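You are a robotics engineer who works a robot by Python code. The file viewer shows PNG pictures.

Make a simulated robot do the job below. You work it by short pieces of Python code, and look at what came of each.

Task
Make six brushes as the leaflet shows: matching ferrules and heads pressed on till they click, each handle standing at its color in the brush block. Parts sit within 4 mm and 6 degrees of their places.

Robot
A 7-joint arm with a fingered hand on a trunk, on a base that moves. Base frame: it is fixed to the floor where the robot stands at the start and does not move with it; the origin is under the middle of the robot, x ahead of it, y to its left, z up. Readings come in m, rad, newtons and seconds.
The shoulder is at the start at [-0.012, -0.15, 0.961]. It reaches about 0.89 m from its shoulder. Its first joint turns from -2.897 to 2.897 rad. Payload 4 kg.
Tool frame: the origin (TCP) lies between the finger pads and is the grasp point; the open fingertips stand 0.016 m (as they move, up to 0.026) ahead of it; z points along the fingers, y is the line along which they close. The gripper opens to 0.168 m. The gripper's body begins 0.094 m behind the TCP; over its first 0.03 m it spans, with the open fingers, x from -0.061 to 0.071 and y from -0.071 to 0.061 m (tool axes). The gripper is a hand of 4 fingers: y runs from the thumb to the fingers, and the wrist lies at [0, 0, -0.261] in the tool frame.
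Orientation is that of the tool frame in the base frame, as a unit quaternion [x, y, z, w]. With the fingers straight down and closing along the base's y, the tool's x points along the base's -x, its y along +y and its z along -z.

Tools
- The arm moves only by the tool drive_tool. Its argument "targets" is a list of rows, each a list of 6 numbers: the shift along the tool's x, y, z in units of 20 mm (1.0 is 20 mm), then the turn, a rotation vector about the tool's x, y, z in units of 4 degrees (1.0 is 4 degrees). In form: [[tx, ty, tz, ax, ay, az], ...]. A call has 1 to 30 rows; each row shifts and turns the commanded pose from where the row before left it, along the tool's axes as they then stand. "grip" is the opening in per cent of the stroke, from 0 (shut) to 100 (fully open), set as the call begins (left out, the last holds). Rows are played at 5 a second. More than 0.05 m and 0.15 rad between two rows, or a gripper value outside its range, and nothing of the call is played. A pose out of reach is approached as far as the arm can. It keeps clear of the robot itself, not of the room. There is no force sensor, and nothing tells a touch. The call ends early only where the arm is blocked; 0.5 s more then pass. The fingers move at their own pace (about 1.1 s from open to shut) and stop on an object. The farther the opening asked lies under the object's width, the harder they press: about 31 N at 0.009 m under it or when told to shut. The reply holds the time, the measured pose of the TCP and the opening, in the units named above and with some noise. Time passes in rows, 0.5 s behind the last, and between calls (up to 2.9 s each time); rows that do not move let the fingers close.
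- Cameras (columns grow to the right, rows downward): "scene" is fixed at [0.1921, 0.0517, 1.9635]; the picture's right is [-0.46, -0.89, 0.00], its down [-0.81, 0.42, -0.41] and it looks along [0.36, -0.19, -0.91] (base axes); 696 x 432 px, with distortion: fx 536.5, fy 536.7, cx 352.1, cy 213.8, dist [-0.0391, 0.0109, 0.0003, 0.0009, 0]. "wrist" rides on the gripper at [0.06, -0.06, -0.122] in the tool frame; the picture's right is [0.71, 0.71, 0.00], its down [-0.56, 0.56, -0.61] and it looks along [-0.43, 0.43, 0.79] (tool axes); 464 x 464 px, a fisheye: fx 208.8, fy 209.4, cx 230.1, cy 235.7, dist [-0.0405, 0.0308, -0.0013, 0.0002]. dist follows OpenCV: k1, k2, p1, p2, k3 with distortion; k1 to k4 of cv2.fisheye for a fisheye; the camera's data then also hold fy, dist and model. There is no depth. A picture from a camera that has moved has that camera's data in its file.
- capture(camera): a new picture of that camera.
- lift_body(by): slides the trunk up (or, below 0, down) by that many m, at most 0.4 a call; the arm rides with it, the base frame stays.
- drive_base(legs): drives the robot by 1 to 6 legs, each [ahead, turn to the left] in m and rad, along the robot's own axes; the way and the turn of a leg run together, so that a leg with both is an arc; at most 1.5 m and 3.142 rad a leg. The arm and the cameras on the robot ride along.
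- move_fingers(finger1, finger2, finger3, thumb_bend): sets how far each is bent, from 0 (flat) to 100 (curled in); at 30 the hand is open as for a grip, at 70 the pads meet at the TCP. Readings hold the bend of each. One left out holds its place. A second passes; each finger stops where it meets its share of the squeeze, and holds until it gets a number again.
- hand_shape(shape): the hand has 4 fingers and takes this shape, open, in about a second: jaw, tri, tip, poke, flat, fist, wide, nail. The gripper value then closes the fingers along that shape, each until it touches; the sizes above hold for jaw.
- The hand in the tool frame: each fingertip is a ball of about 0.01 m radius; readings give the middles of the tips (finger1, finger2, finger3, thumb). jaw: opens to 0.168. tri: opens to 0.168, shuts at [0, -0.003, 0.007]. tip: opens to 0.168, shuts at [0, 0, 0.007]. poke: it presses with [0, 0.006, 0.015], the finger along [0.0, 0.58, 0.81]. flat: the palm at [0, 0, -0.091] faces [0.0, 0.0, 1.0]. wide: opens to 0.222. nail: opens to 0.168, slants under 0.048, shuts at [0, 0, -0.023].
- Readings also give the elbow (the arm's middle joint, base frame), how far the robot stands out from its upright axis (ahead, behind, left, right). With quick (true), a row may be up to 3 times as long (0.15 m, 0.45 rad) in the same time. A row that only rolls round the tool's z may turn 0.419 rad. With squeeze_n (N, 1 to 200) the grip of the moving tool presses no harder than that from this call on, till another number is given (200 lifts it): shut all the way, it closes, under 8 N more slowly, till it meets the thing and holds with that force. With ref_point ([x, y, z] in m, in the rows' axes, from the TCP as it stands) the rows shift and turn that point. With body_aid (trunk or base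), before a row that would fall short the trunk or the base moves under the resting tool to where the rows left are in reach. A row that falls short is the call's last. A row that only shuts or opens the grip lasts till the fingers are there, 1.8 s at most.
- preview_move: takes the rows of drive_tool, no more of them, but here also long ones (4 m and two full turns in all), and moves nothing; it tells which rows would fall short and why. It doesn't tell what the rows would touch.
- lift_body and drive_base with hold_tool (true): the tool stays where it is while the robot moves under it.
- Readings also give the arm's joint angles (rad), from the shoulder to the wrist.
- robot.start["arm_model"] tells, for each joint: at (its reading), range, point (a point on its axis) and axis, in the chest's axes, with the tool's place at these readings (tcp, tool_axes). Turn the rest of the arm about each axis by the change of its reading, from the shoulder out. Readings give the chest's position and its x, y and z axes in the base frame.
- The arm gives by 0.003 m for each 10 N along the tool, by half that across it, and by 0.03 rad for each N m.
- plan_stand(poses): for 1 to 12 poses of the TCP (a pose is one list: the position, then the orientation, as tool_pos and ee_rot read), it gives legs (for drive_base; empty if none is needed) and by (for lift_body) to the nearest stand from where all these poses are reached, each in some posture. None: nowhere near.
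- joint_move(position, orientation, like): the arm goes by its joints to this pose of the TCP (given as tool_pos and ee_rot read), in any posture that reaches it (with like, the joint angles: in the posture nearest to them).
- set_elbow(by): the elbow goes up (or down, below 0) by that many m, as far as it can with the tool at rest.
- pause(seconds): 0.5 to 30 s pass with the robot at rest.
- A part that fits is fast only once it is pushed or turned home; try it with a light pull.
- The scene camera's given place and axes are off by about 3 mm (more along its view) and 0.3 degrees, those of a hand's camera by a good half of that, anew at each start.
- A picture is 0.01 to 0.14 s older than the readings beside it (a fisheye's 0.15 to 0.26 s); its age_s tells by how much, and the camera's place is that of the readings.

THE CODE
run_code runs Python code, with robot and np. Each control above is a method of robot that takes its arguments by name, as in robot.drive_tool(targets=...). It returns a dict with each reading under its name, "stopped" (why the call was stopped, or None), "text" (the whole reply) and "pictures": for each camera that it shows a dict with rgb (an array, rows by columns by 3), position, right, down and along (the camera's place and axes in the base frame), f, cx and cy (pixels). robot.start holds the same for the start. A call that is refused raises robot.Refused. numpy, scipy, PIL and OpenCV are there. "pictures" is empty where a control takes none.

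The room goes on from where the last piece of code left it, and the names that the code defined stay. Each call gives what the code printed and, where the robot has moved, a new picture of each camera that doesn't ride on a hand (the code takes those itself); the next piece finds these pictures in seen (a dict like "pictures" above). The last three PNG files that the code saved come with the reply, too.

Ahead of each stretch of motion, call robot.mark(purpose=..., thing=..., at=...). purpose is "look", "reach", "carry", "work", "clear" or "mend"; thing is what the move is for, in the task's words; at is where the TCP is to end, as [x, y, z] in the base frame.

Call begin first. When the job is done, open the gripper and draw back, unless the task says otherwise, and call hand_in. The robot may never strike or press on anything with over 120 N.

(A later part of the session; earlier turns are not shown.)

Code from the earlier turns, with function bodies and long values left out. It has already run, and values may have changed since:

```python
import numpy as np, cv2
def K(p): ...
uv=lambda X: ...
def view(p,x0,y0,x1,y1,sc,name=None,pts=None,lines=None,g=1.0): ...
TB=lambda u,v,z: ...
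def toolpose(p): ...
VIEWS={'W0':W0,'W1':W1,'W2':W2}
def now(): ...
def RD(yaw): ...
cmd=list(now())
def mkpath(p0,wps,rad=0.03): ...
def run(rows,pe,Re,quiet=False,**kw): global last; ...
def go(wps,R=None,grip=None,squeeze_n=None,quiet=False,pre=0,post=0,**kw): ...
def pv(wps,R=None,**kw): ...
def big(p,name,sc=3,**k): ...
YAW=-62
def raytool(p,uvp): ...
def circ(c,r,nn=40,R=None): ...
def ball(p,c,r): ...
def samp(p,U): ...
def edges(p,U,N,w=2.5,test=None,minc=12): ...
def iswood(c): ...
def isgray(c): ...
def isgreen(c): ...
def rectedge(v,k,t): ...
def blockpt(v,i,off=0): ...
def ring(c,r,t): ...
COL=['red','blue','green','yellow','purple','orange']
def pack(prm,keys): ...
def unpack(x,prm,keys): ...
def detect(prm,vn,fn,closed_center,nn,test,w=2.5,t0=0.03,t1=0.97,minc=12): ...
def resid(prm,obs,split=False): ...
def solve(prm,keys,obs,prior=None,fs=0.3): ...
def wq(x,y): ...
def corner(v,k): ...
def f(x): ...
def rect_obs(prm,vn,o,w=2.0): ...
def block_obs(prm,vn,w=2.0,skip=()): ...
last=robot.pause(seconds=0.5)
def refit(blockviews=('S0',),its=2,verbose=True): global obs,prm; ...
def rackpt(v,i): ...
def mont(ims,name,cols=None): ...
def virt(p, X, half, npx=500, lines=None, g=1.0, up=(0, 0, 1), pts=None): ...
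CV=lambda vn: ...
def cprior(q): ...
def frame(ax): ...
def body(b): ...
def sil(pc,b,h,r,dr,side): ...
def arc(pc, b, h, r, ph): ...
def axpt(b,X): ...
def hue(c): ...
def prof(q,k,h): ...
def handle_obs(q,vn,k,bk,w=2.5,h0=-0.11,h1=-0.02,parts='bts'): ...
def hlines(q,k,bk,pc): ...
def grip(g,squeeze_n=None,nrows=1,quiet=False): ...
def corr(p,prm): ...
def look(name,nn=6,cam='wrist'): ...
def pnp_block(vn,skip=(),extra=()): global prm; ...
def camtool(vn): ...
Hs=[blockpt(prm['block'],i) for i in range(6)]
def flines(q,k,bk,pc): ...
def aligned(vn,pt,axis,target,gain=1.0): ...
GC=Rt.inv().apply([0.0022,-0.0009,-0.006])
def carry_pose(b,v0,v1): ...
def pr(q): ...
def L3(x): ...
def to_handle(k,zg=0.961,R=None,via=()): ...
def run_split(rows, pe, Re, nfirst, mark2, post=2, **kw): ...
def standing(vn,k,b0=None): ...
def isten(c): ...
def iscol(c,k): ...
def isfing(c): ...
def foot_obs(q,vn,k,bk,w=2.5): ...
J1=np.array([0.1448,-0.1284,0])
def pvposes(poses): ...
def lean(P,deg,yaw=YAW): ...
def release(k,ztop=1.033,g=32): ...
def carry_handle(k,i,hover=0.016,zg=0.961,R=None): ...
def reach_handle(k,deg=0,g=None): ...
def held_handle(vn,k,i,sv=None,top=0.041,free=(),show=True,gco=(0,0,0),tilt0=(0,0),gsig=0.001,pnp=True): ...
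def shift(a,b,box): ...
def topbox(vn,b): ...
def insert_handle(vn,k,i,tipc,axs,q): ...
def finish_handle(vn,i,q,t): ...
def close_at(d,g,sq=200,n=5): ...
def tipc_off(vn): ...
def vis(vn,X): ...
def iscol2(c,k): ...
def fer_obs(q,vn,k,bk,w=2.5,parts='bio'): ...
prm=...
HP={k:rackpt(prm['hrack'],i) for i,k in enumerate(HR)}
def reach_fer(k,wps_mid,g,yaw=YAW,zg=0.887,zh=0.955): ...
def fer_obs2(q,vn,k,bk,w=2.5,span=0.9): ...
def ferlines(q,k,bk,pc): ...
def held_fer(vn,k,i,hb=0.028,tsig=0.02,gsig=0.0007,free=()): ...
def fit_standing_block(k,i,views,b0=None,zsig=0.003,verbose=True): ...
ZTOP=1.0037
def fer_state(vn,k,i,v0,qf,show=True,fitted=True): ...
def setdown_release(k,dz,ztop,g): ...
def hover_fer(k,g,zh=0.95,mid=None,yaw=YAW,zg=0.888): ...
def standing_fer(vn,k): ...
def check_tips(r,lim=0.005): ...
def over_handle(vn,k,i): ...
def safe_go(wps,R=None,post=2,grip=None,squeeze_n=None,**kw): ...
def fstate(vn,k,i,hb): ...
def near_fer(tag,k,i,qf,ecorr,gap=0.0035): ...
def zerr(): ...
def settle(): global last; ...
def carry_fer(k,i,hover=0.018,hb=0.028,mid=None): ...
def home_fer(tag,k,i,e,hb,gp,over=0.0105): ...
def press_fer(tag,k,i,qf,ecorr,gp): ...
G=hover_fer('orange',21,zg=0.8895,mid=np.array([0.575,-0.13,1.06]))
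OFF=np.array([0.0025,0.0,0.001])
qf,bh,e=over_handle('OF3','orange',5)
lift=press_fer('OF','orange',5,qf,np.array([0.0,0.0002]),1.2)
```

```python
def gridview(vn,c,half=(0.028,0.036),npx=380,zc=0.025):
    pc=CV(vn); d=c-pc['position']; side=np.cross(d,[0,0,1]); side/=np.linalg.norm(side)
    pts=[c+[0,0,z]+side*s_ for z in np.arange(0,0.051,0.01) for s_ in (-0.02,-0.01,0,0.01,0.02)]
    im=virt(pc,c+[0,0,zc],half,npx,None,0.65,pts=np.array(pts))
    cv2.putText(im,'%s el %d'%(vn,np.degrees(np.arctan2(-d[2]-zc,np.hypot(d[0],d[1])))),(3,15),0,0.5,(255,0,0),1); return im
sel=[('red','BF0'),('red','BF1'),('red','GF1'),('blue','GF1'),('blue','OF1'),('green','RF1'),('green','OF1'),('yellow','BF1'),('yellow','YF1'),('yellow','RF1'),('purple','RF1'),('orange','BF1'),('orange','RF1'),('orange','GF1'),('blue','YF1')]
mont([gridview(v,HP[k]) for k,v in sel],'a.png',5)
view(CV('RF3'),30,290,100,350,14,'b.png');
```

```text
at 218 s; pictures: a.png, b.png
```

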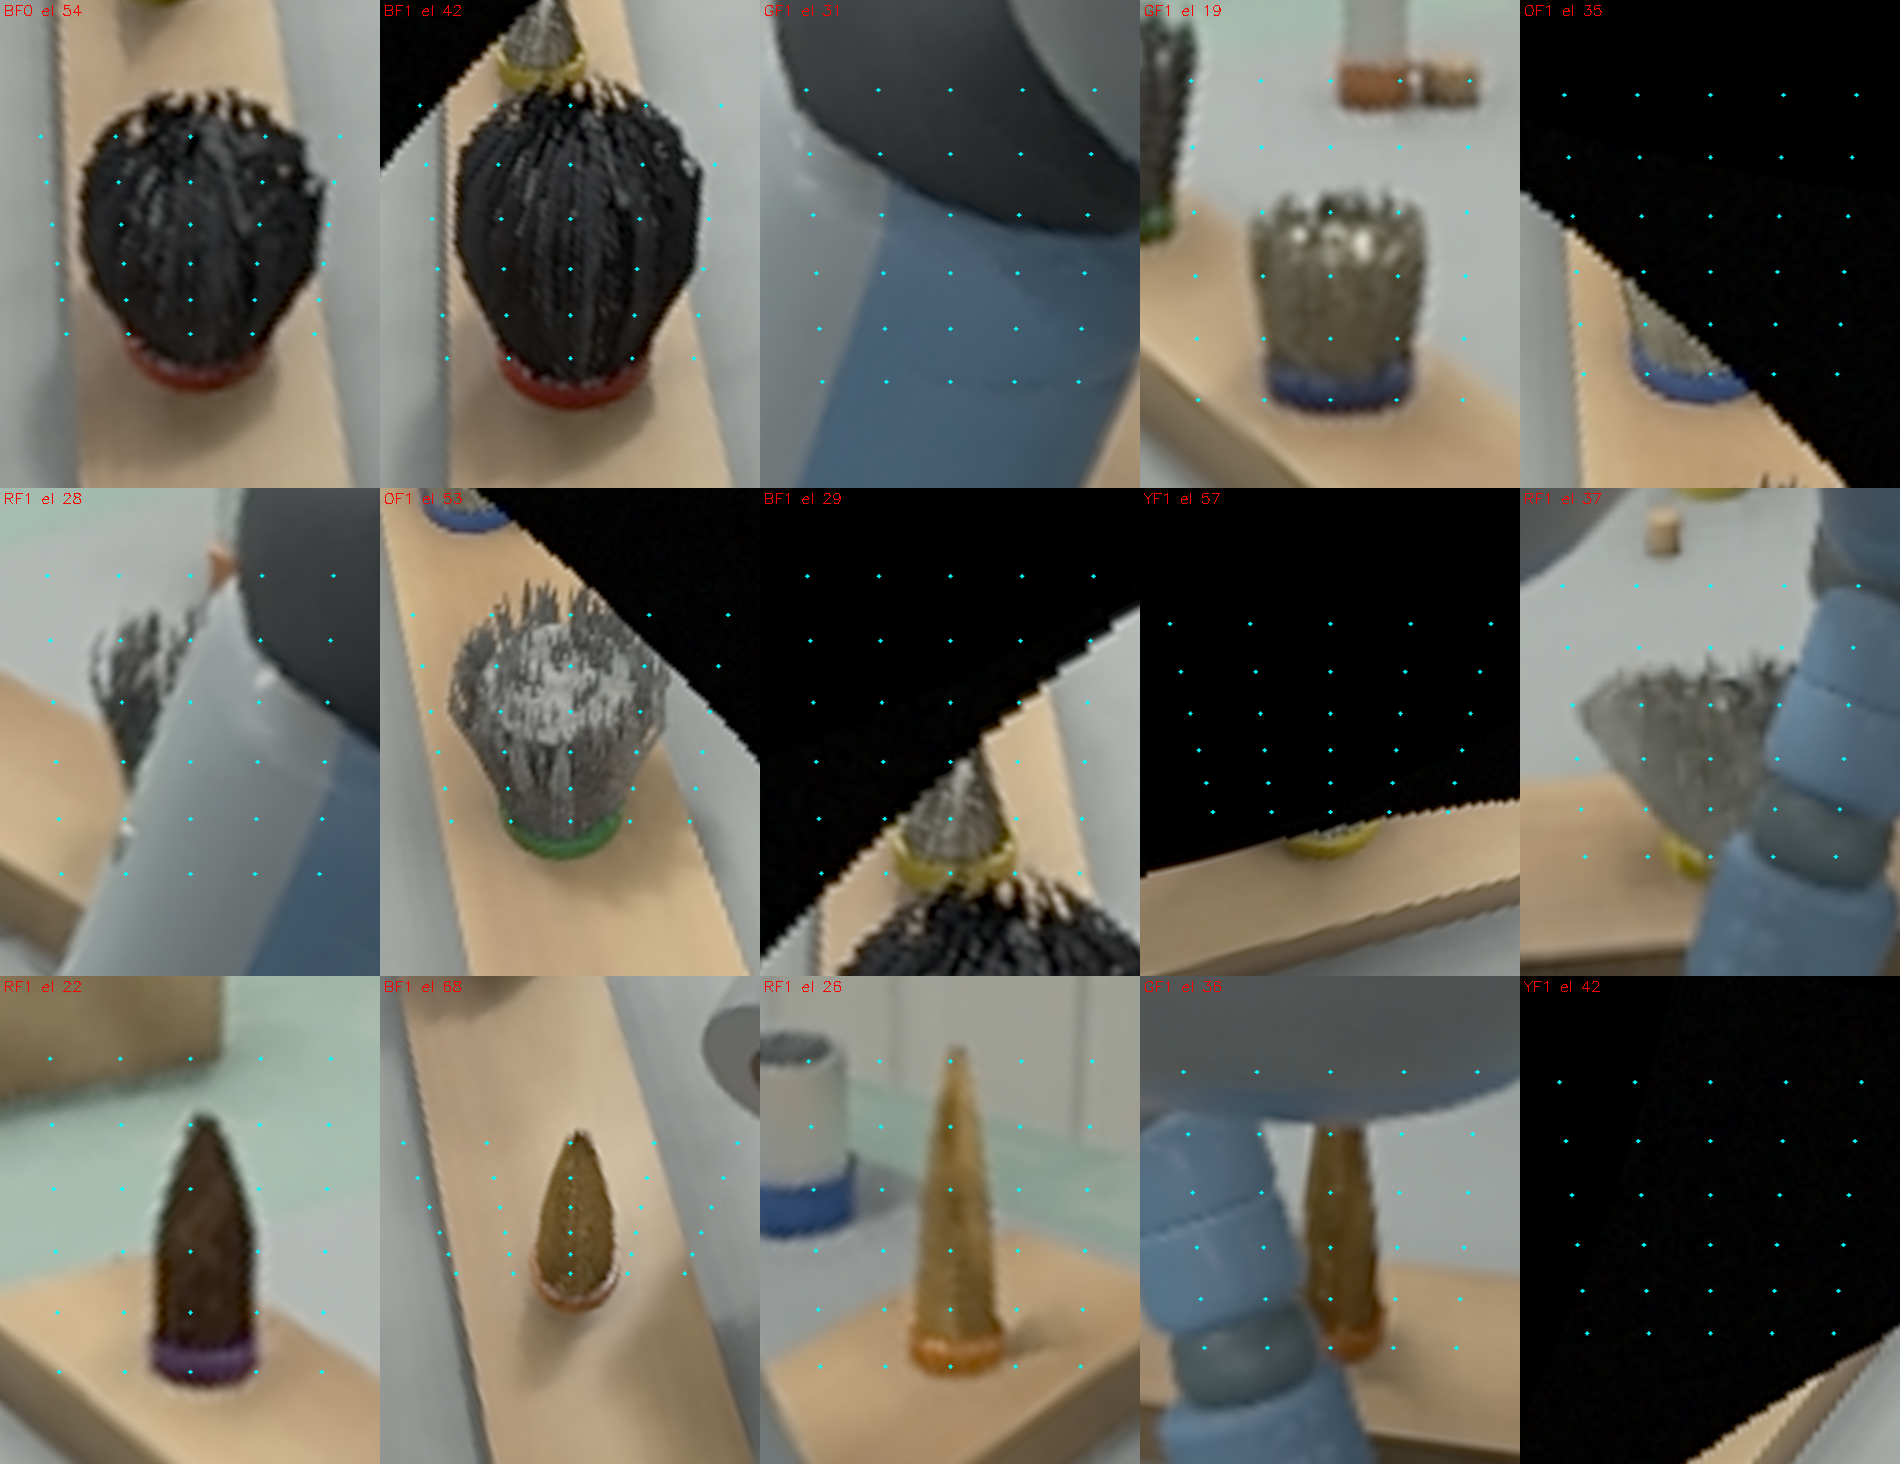

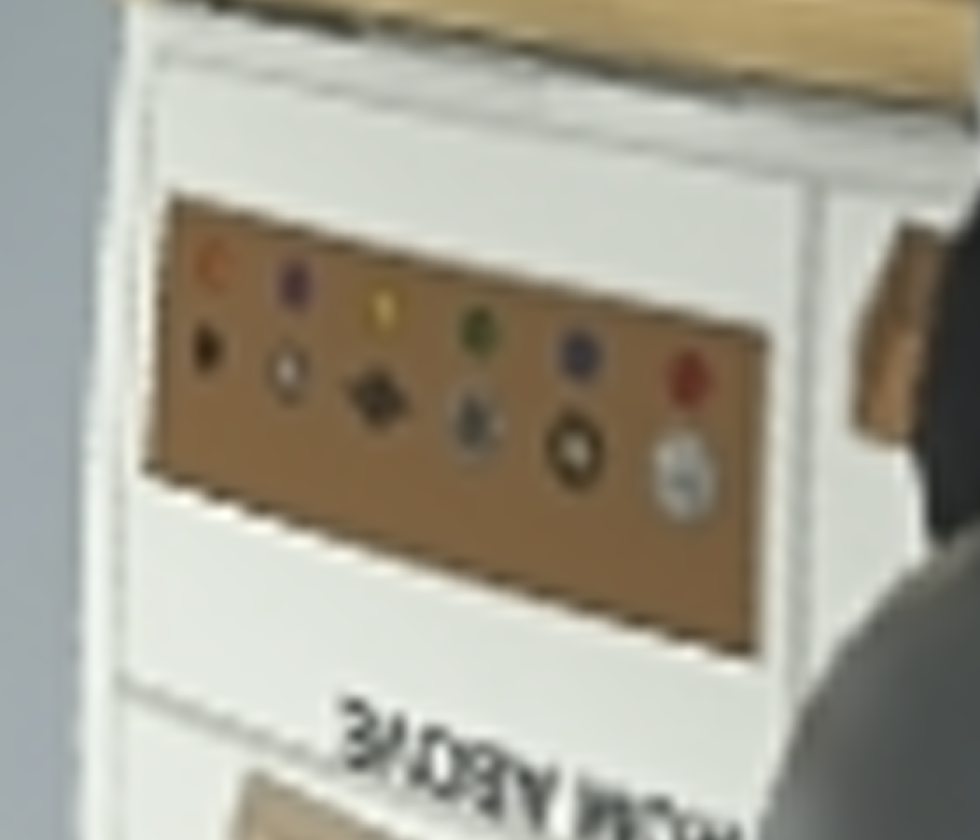

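```python
HG={'red':0.024,'blue':0.016,'green':0.017,'yellow':0.013,'purple':0.016,'orange':0.015}
def hover_head(k,g,zh=0.965,mid=None,yaw=YAW,ztr=1.065):
    p=cmd[0]; G=HP[k]+[0,0,HG[k]+0.006]-OFF
    robot.mark(purpose='reach',thing=k+' head',at=L3(G))
    dirv=(G-p)*[1,1,0]; L=np.linalg.norm(dirv); dirv/=L
    wps=[np.r_[(p+dirv*0.035)[:2],p[2]+0.008],np.r_[(G-dirv*min(0.2,0.4*L))[:2],ztr] if mid is None else mid,np.r_[G[:2],zh+0.03],np.r_[G[:2],zh]]
    safe_go(wps,RD(yaw),rad=[0.02,0.10,0.03],rspan=(0.05,0.75),v=0.22,v0=0.06,v1=0.03,acc=0.3,grip=g,post=0)
    return G
setdown_release('orange ferrule',0.0088,1.063,22)
OFF=np.array([0.0012,0.0004,0.001])
G=hover_head('red',33,ztr=1.04)
assert abs(last['joint angles'][4])<0.1
safe_go([G],v=0.08,v0=0.04,v1=0.015,acc=0.25,post=0); settle()
look('RH1',10); look('SF',12,'scene')
Pt,Rt=camtool('RH1'); gc=Pt+Rt.apply(GC)
mont([virt(CV('RH1'),HP['red']+[0,0,0.02],(0.04,0.045),700,L,0.6) for L in ([circ(np.r_[gc[:2],HP['red'][2]+z],0.012) for z in (0.0005,0.005)],None)],'a.png')
view(CV('SF'),125,215,335,310,8,'b.png');
```

```text
n 16 t 223.9 stop None pos [ 0.364  -0.5257  0.9641] err mm [ 0.2 -1.2 -0.9] rot err [0.14 0.08 0.02] read-cam [ 1.8 -0.6  0.1] w 0.0555
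   q [1.105, -0.475, 0.045, 2.152, -0.002, 0.946, -1.382] chest z 1.1025 tips [[36.7, 0.1, 6.0], [0.0, 36.8, 7.0], [-37.7, 0.0, 6.8], [0.1, -37.2, 7.9]]
n 5 t 225.3 stop None pos [ 0.364  -0.5243  0.9   ] err mm [ 0.2  0.1 -0.2] rot err [ 0.03 -0.03 -0.1 ] read-cam [0.7 0.1 0.3] w 0.0555
   q [1.103, -0.471, 0.192, 2.241, -0.002, 0.709, -1.386] chest z 1.1025 tips [[36.7, 0.1, 6.0], [0.0, 36.8, 7.0], [-37.7, 0.0, 6.8], [0.1, -37.2, 7.9]]
at 226 s; pictures: scene, a.png, b.png
```

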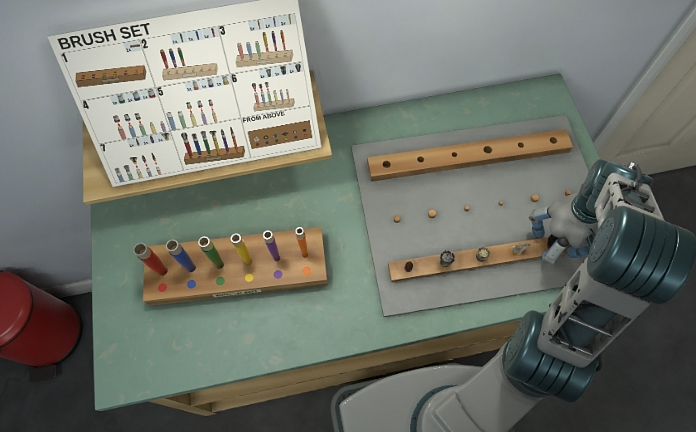

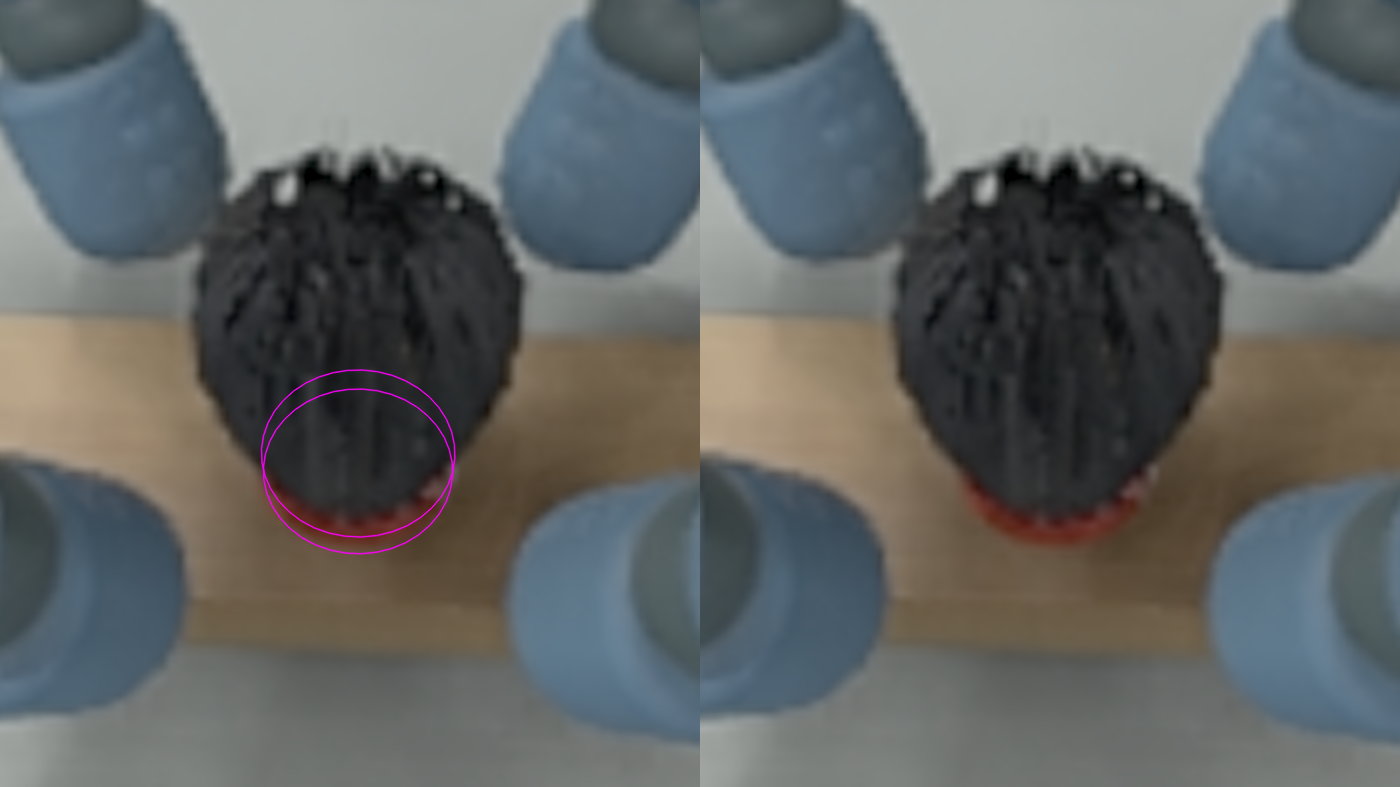

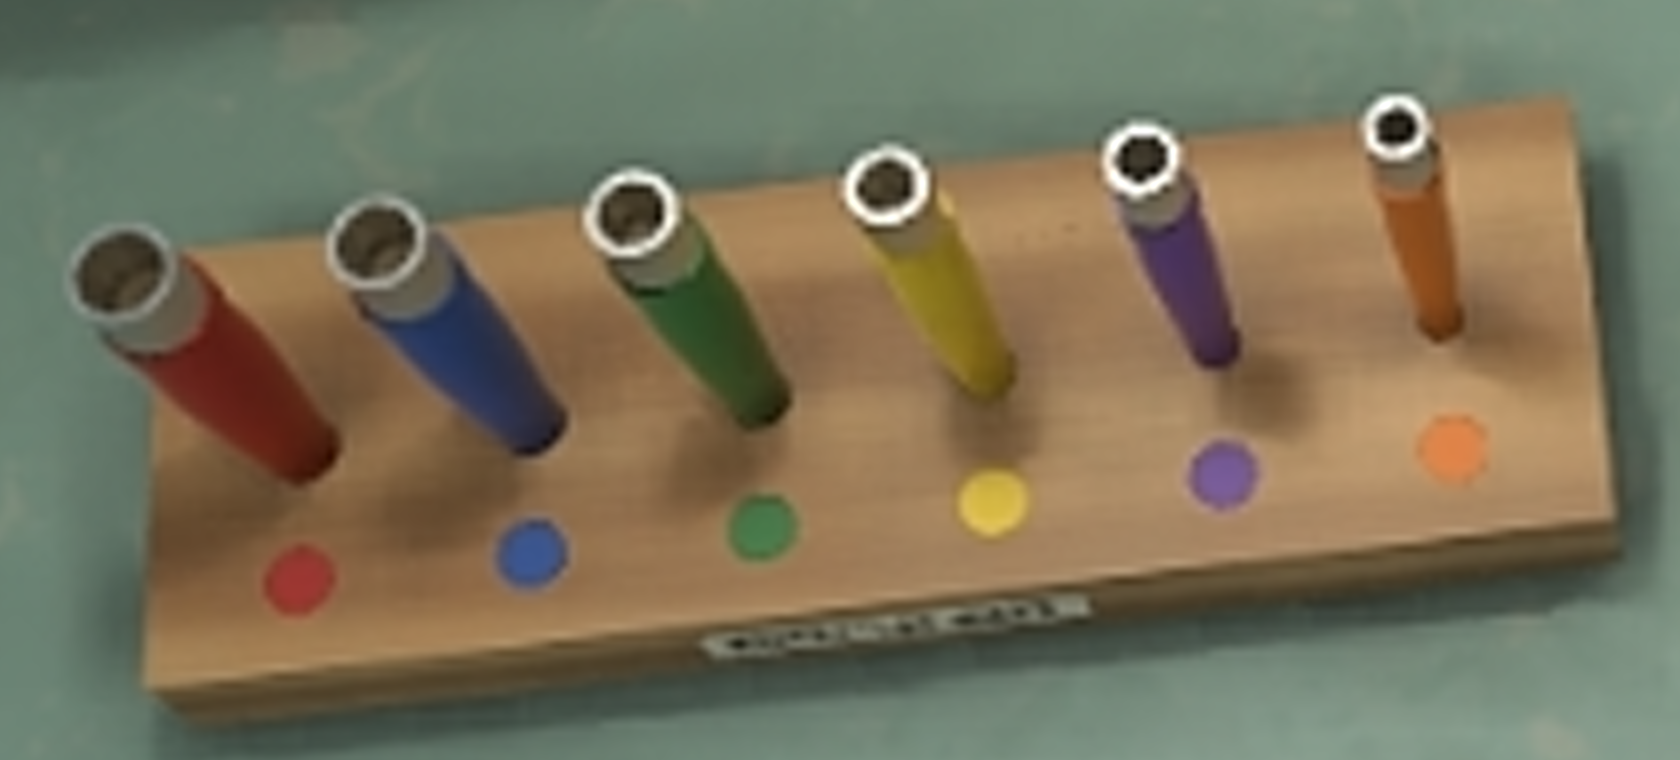

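```python
r=close_at(np.array([0.0006,-0.0001]),15.5)
t=np.array(r['fingertips']); print('r',np.hypot(t[:,0],t[:,1]).mean(),'nominal',(9.5+0.835*15.5)/1e3)
look('RH2',10)
mont([view(CV(v),185,160,280,270,7,g=0.6) for v in ('RH1','RH2')],'a.png')
FT={}
for i,k in enumerate(COL):
    q=dict(prm); q['bx']=np.r_[Hs[i][:2],ZTOP-0.0133,0,0]
    for w in (2.5,2):
        ob=fer_obs2(q,'SF',k,'bx',w)[-2:]; q,sd=solve(q,['bx'],ob,lambda q:np.r_[q['bx'][3:]/0.0001,(q['bx'][2]-ZTOP+0.0133)/0.0001])
    FT[k]=q['bx'].copy(); print(k,((q['bx'][:3]-Hs[i])*1e3).round(2),[(o['name'][2],len(o['t'])) for o in ob])
```

```text
n 5 t 227.4 stop None pos [ 0.3634 -0.5263  0.8993] err mm [-1.  -1.7 -0.9] rot err [ 0.    0.09 -0.12] read-cam [ 0.8  1.6 -1.1] w 0.0364
   q [1.101, -0.471, 0.195, 2.238, -0.002, 0.709, -1.386] chest z 1.1025 tips [[26.0, 0.3, 5.8], [0.5, 25.4, 5.9], [-23.9, -0.3, 4.9], [-0.1, -24.8, 4.6]]
bend [63.0, 62.0, 63.0, 62.0]
r 0.02502718396948174 nominal 0.0224425
red [-0.1  -0.16 97.84] [('in', 35)]
blue [ 0.22  0.01 97.84] [('band', 14), ('in', 25)]
green [ 0.11  0.31 97.84] [('in', 24), ('out', 6)]
yellow [-0.13  0.65 97.84] [('in', 20), ('out', 7)]
purple [ 0.03 -0.16 97.84] [('band', 9), ('in', 29)]
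orange [ 0.72 -0.03 97.84] [('bot', 14), ('in', 29)]
at 227 s; pictures: scene, a.png
```

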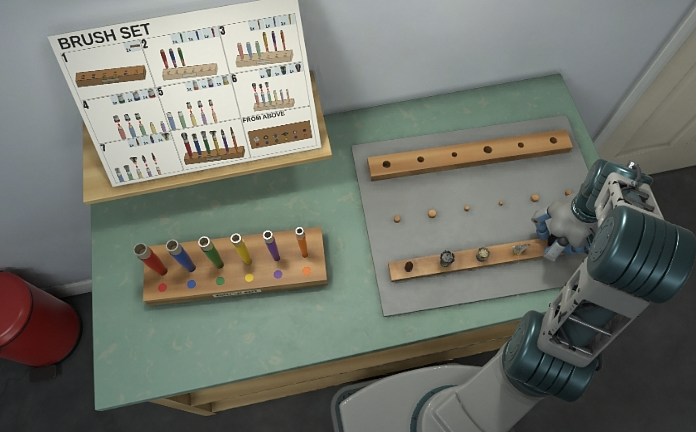

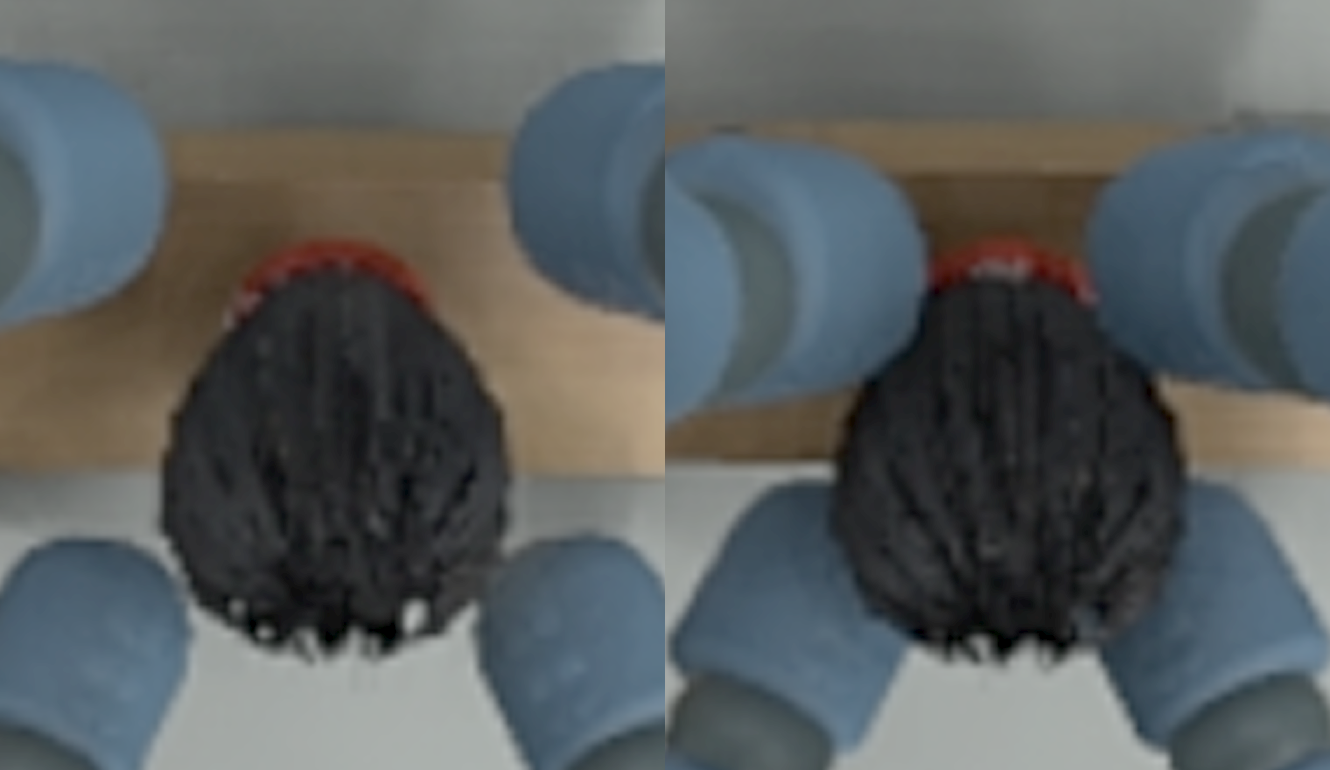

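```python
ZF=ZTOP-0.0133+0.0348
def carry_head(k,i,hb,hover=0.011,yaw=YAW,inw=0.0,up=0.022):
    p=cmd[0]; G=np.r_[Hs[i][:2],ZF+hover+hb]-np.array([0.0025,0.001,0.001])
    robot.mark(purpose='carry',thing=k+' head',at=L3(G-[0,0,hover+0.012]))
    rad_=(G-J1)*[1,1,0]; rad_/=np.linalg.norm(rad_); u1,v1=uv(G)[0][:2]; v0=uv(p)[0][1]
    wps=[p+[0,0,0.10],TB(0.52,min(v0+0.45*(v1-v0),0.0),G[2]+up+0.003)]
    if v1>0.25: wps.append(TB(u1-0.04,v1-0.09,G[2]+up+0.003))
    wps+=[G+[0,0,up]-rad_*inw,G]
    safe_go(wps,RD(yaw),rad=[0.045]+[0.08]*(len(wps)-3)+[0.016],acc=0.25,v0=0.02,v=0.22,v1=0.015,post=0,rspan=(0.15,0.8)); settle()
carry_head('red',0,0.041,inw=0.008,up=0.016)
look('RH3',10); pnp_block('RH3',skip=tuple(range(6)))
q=dict(prm); q['bx']=FT['red']
mont([virt(CV('RH3'),np.r_[Hs[0][:2],ZF+0.02],(0.03,0.05),650,L,0.6) for L in (ferlines(q,'red','bx',CV('RH3')),None)],'a.png')
```

```text
n 26 t 233.1 stop None pos [0.685  0.2455 1.0776] err mm [ 0.8 -0.2  1.4] rot err [-0.01  0.03 -0.06] read-cam [ 0.6 -0.3 -1.5] w 0.0369
   q [-0.733, -0.185, 0.812, 0.609, -0.005, 1.721, 0.168] chest z 1.105 tips [[25.2, -0.7, 5.0], [0.5, 25.0, 5.6], [-24.0, 0.3, 4.9], [-0.2, -23.8, 5.1]]
pnp RH3 dt mm [ 0.43  1.16 -1.07] dr deg [-0.14 -0.16 -0.02] n 9 mad 0.11
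at 234 s; pictures: scene, a.png
```

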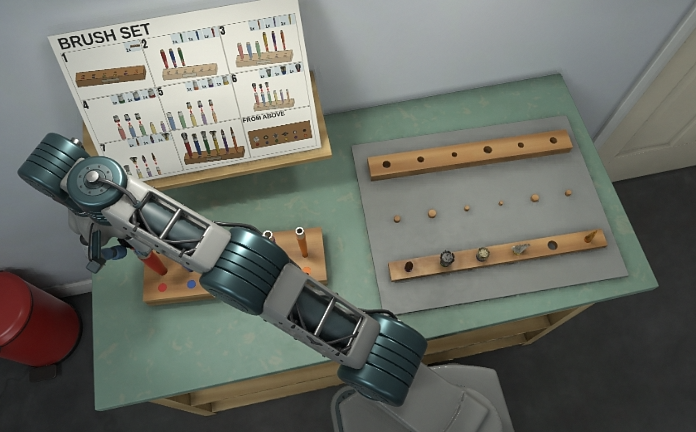

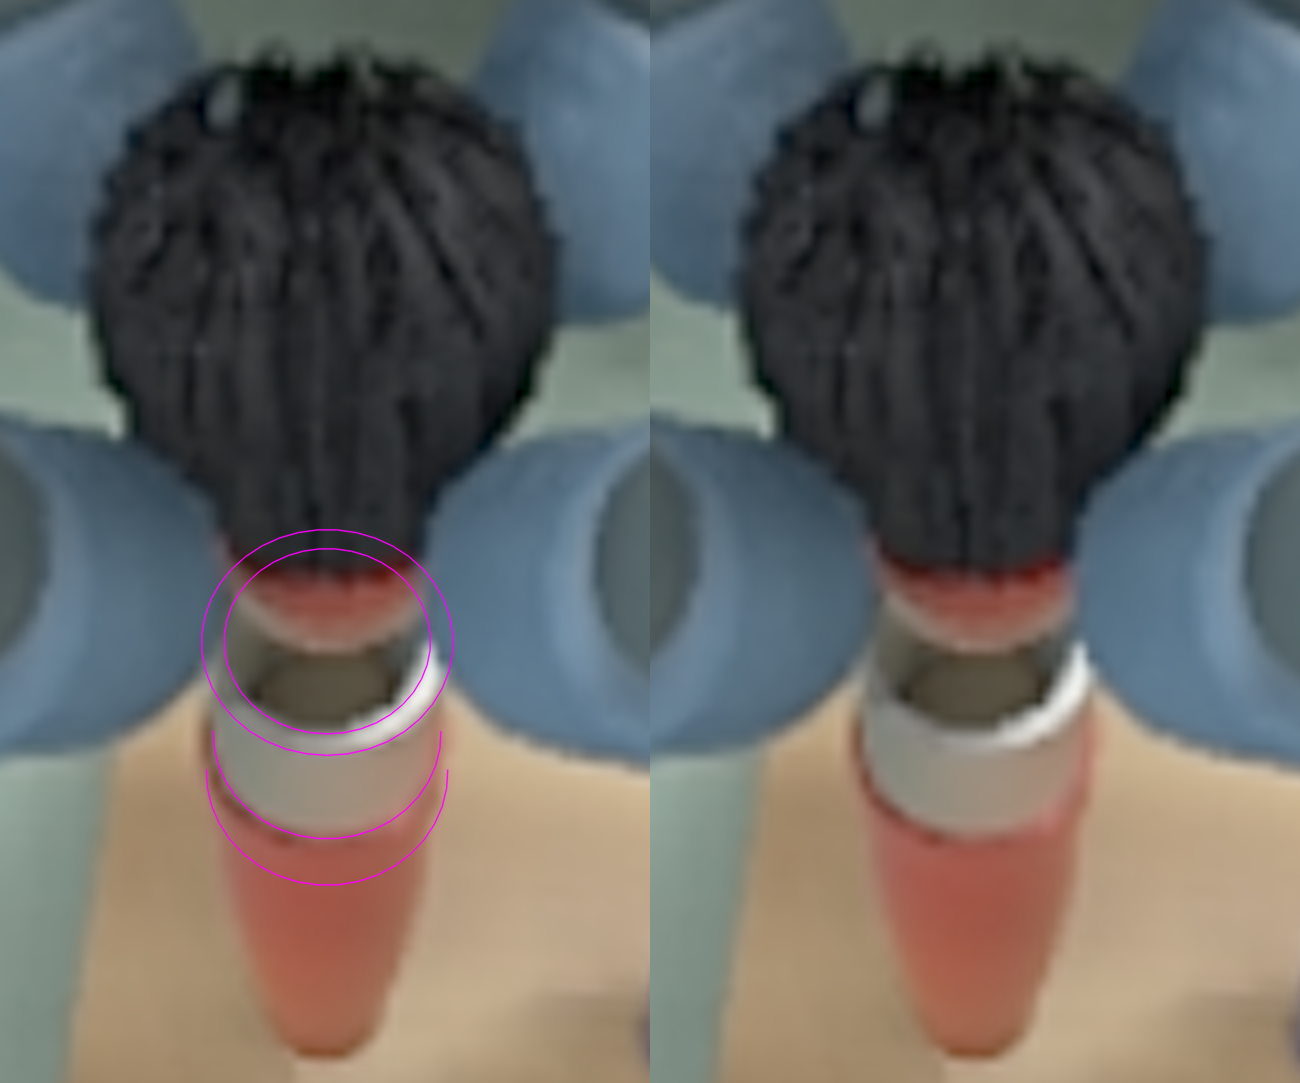

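```python
pc=CV('RH3'); T,Rt=camtool('RH3'); print(T,Rt.as_rotvec(), FT['red'])
X=np.r_[Hs[0][:2],ZF+0.008]
a=virt(pc,X,(0.028,0.036),700,None,0.7)
o,F=body(FT['red']); print(o,F)
b=virt(pc,X,(0.028,0.036),700,[circ(o+F[:,2]*(ZF-o[2]),0.0126),circ(o+F[:,2]*(ZF-o[2]),0.0104)],0.7)
mont([a,b],'a.png'); big(pc,'b.png',2)
print(pc['position'], last['fingertips'])
```

```text
[0.6845 0.2465 1.0766] [ 1.6183  2.6898 -0.0008] [0.6866 0.2465 0.9904 0.     0.    ]
[0.6866 0.2465 0.9904] [[ 1. -0.  0.]
 [ 0.  1.  0.]
 [-0. -0.  1.]]
[0.6036 0.2695 1.1989] [[0.0252, -0.0007, 0.005], [0.0005, 0.025, 0.0056], [-0.024, 0.0003, 0.0049], [-0.0002, -0.0238, 0.0051]]
at 234 s; pictures: a.png, b.png
```

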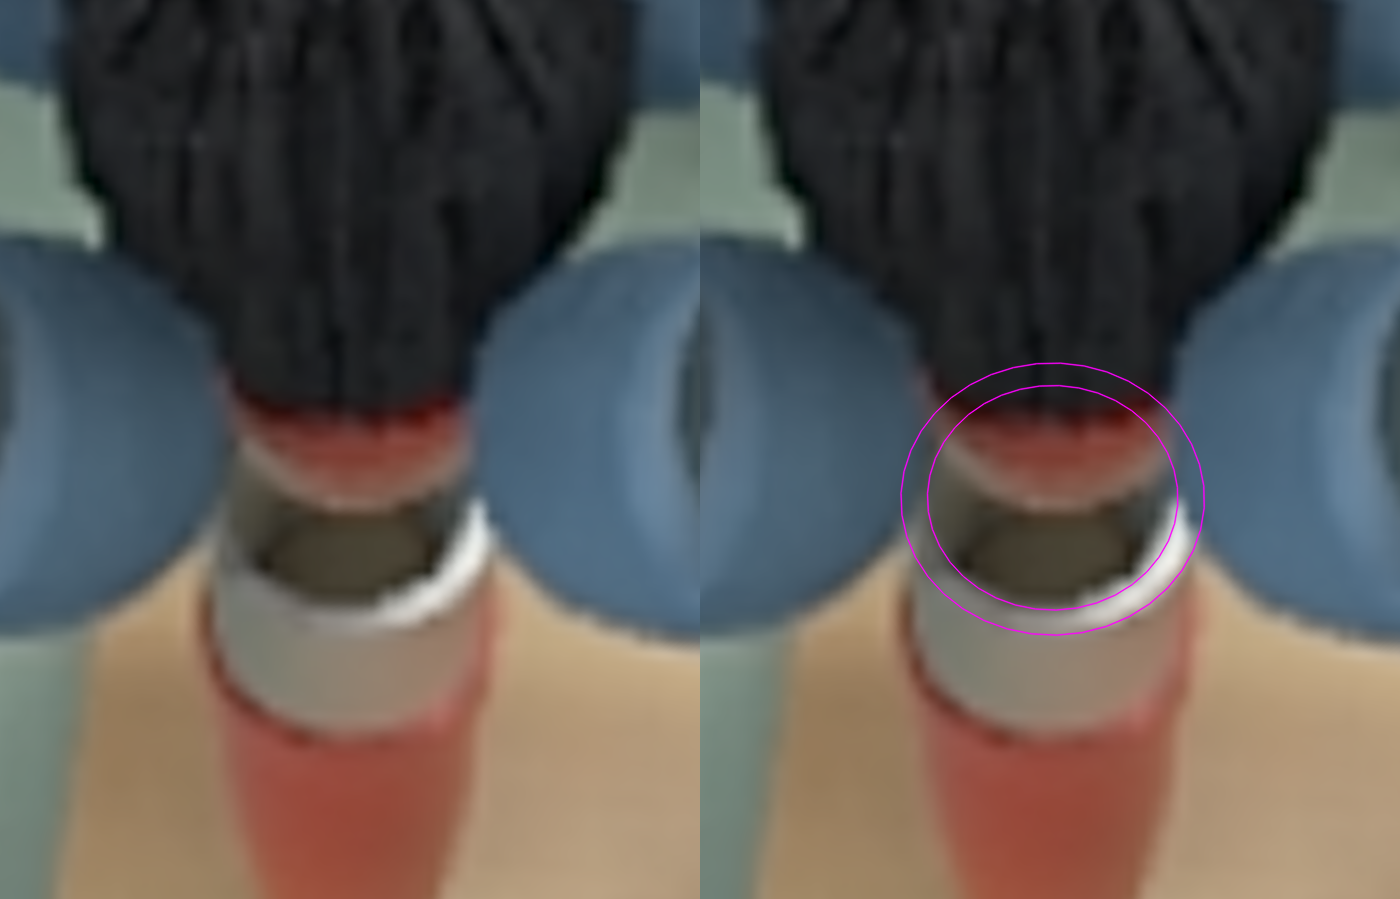

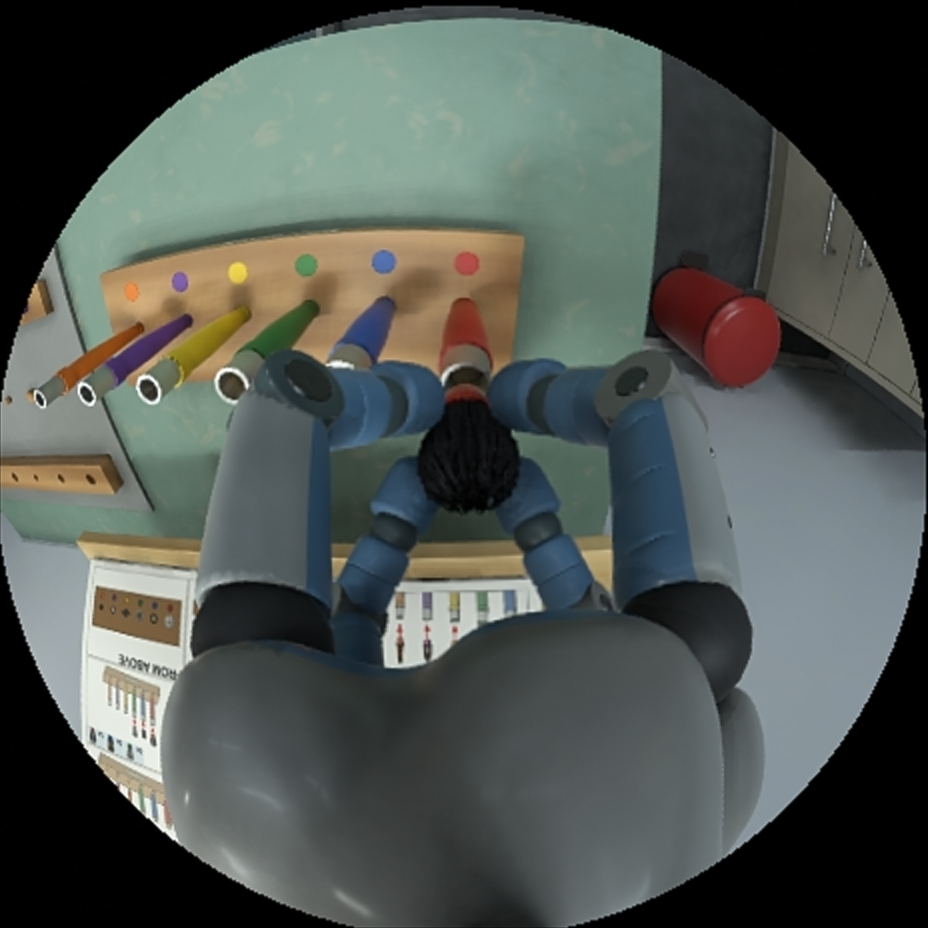

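```python
def headlines(vn,i,hb,d=(0,0,0),rp=None):
    T,Rt=camtool(vn); g=T+Rt.apply(GC+np.array([0.0005,0.0003,0])); ax=Rt.apply([0,0,1.])
    pb=g+ax*(hb-GC[2])+np.array(d)
    rp=rp or 0.0102-0.001*i; rc=0.012-0.001*i
    return pb,[circ(pb,rp),circ(pb+[0,0,0.0135],rc),circ(pb+[0,0,0.018],rc)]
pb,L=headlines('RH3',0,0.041); print(pb, pb-o)
b=virt(pc,X,(0.022,0.024),700,L,0.7); a=virt(pc,X,(0.022,0.024),700,None,0.5)
mont([a,b],'a.png')
print([k for k in VIEWS][-8:])
```

```text
[0.6868 0.2462 1.0356] [ 0.0002 -0.0003  0.0452]
['OF3', 'OF5', 'OF7', 'OF8', 'RH1', 'SF', 'RH2', 'RH3']
at 234 s; pictures: a.png
```

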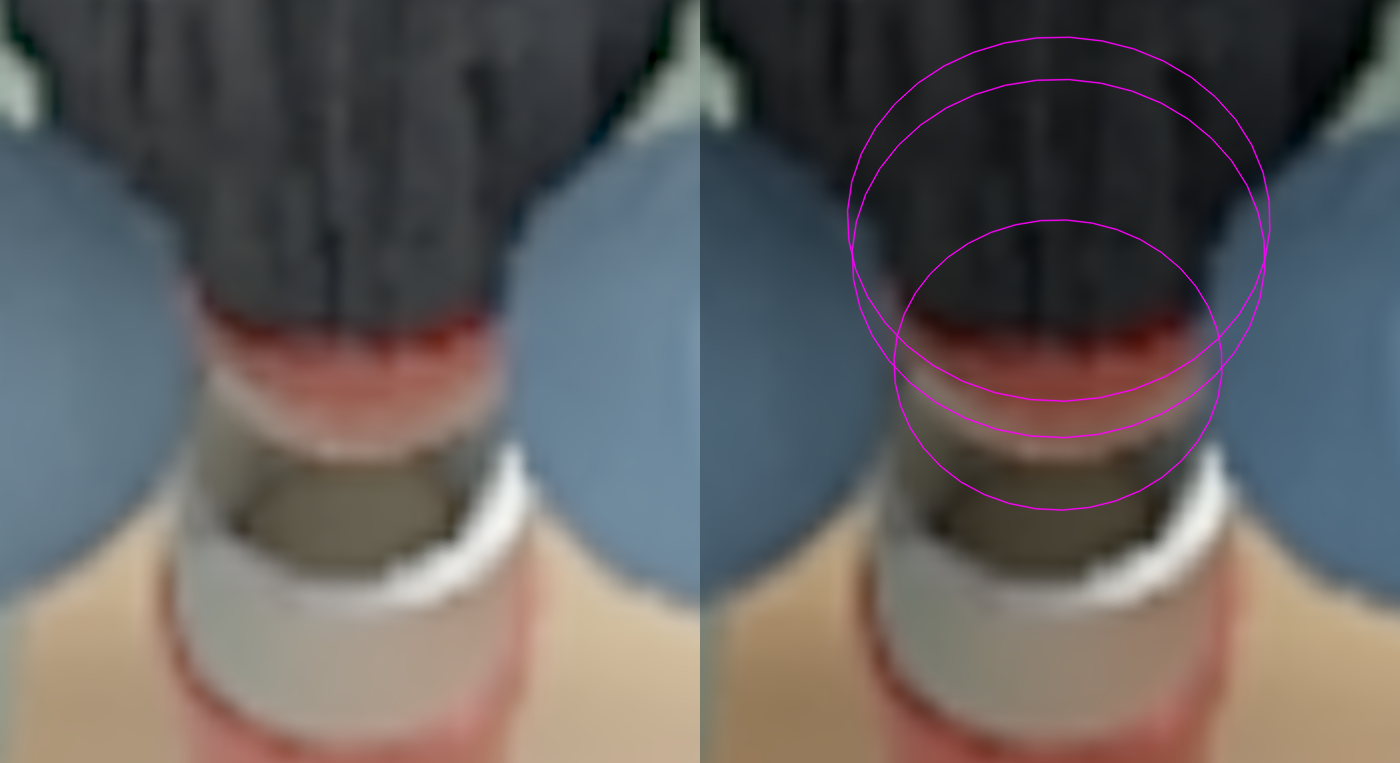

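```python
ims=[]
for vn in ['RH1','RH2','RH3']:
    V=VIEWS[vn]; print(vn,V['cmd'][0],V['read'],np.round(V['tips'],4).tolist(), 'v'+vn in prm)
    p=CV(vn); T,Rt=camtool(vn); print(T)
    Xc=T+Rt.apply([0,0,0.025])
    L=[]
    if vn!='RH3':
        h=HP['red']; L=[circ(h+[0,0,0.0005],0.012),circ(h+[0,0,0.005],0.012)]
        if vn=='RH1': Xc=h+[0,0,0.015]
    else: L=headlines('RH3',0,0.041)[1]
    ims.append(virt(p,Xc,(0.03,0.04),600,L,0.6))
mont(ims,'a.png')
S=look('SH1',8,'scene'); ps=CV('SH1') if 'vSH1' in prm else None
print([k for k in VIEWS if k.startswith('S')])
```

```text
RH1 [ 0.3638 -0.5244  0.9002] [ 0.3646 -0.5243  0.9003] [[0.0367, 0.0001, 0.006], [0.0, 0.0368, 0.007], [-0.0377, 0.0, 0.0068], [0.0001, -0.0372, 0.0079]] False
[ 0.3639 -0.5245  0.9001]
RH2 [ 0.3644 -0.5245  0.9002] [ 0.3642 -0.5247  0.8982] [[0.026, 0.0003, 0.0058], [0.0005, 0.0254, 0.0059], [-0.0239, -0.0003, 0.0049], [-0.0001, -0.0248, 0.0046]] False
[ 0.3634 -0.5263  0.8993]
RH3 [0.6842 0.2457 1.0762] [0.685  0.2433 1.0761] [[0.0252, -0.0007, 0.005], [0.0005, 0.025, 0.0056], [-0.024, 0.0003, 0.0049], [-0.0002, -0.0238, 0.0051]] True
[0.6845 0.2465 1.0766]
['S0', 'S2', 'S8', 'S9', 'SB3', 'SG3', 'SY3', 'SP3', 'SO3', 'SH', 'SF', 'SH1']
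at 234 s; pictures: a.png
```

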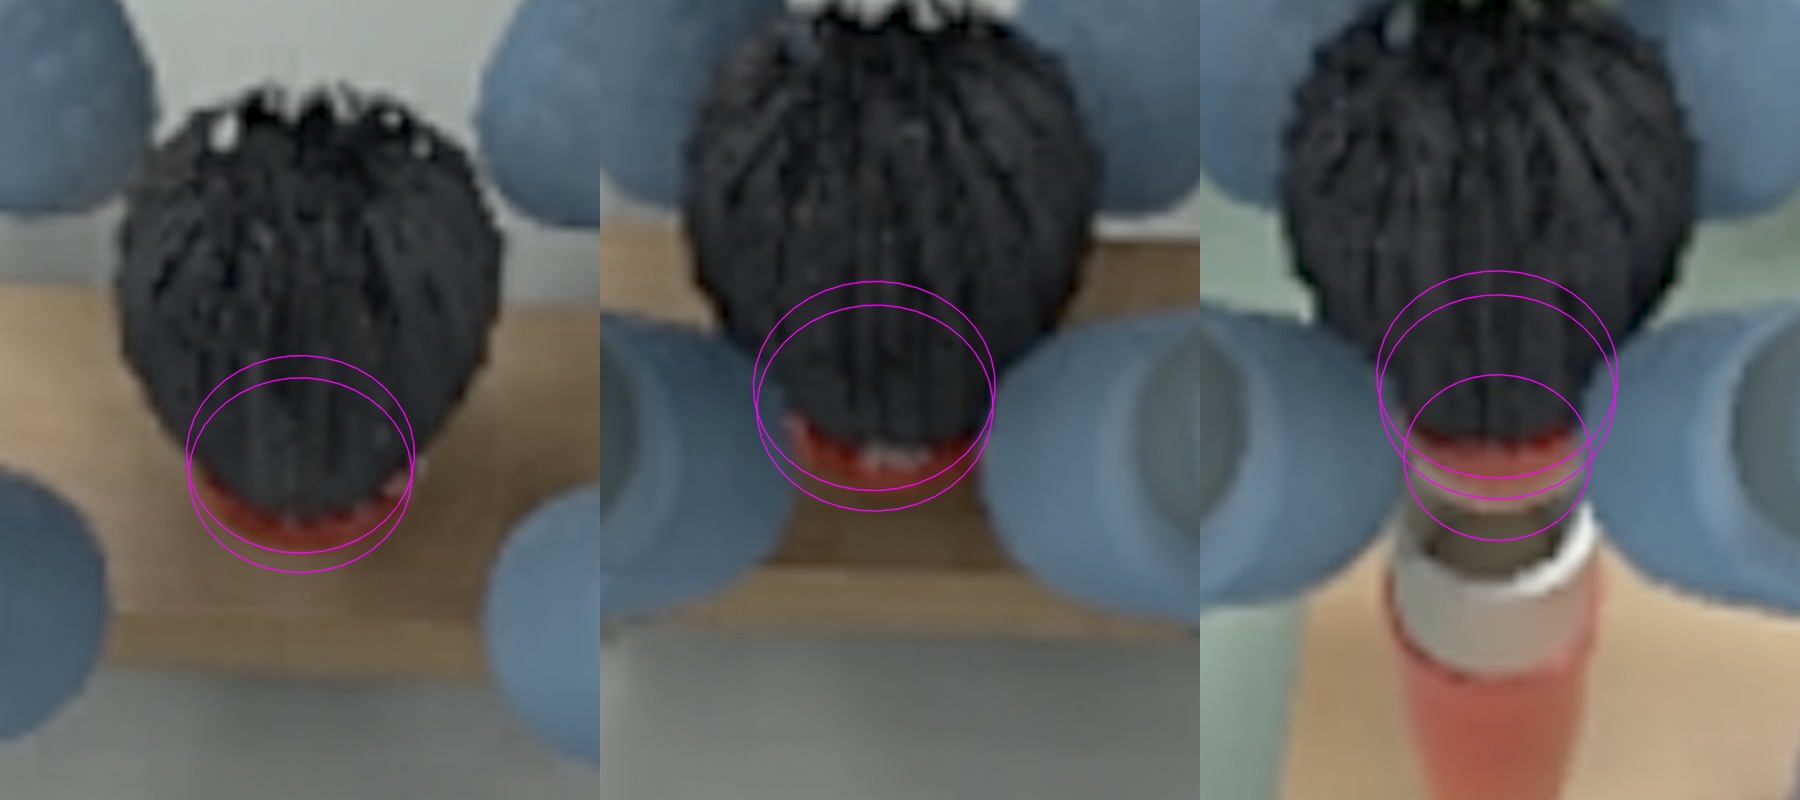

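```python
ims=[view(VIEWS[vn],200,165,270,265,8,g=0.6) for vn in ['RH1','RH2','RH3']]
for im in ims:
    for y in range(0,800,80): cv2.line(im,(0,y),(25,y),(255,255,0),1)
mont(ims,'a.png')
ps=CV('SH1'); X=np.r_[Hs[0][:2],ZF+0.02]
a=virt(ps,X,(0.06,0.07),700,None,0.7); b=virt(ps,X,(0.06,0.07),700,headlines('RH3',0,0.041)[1]+[circ(np.r_[o[:2],ZF],0.0126)],0.7)
mont([a,b],'b.png')
```

```text
at 234 s; pictures: a.png, b.png
```

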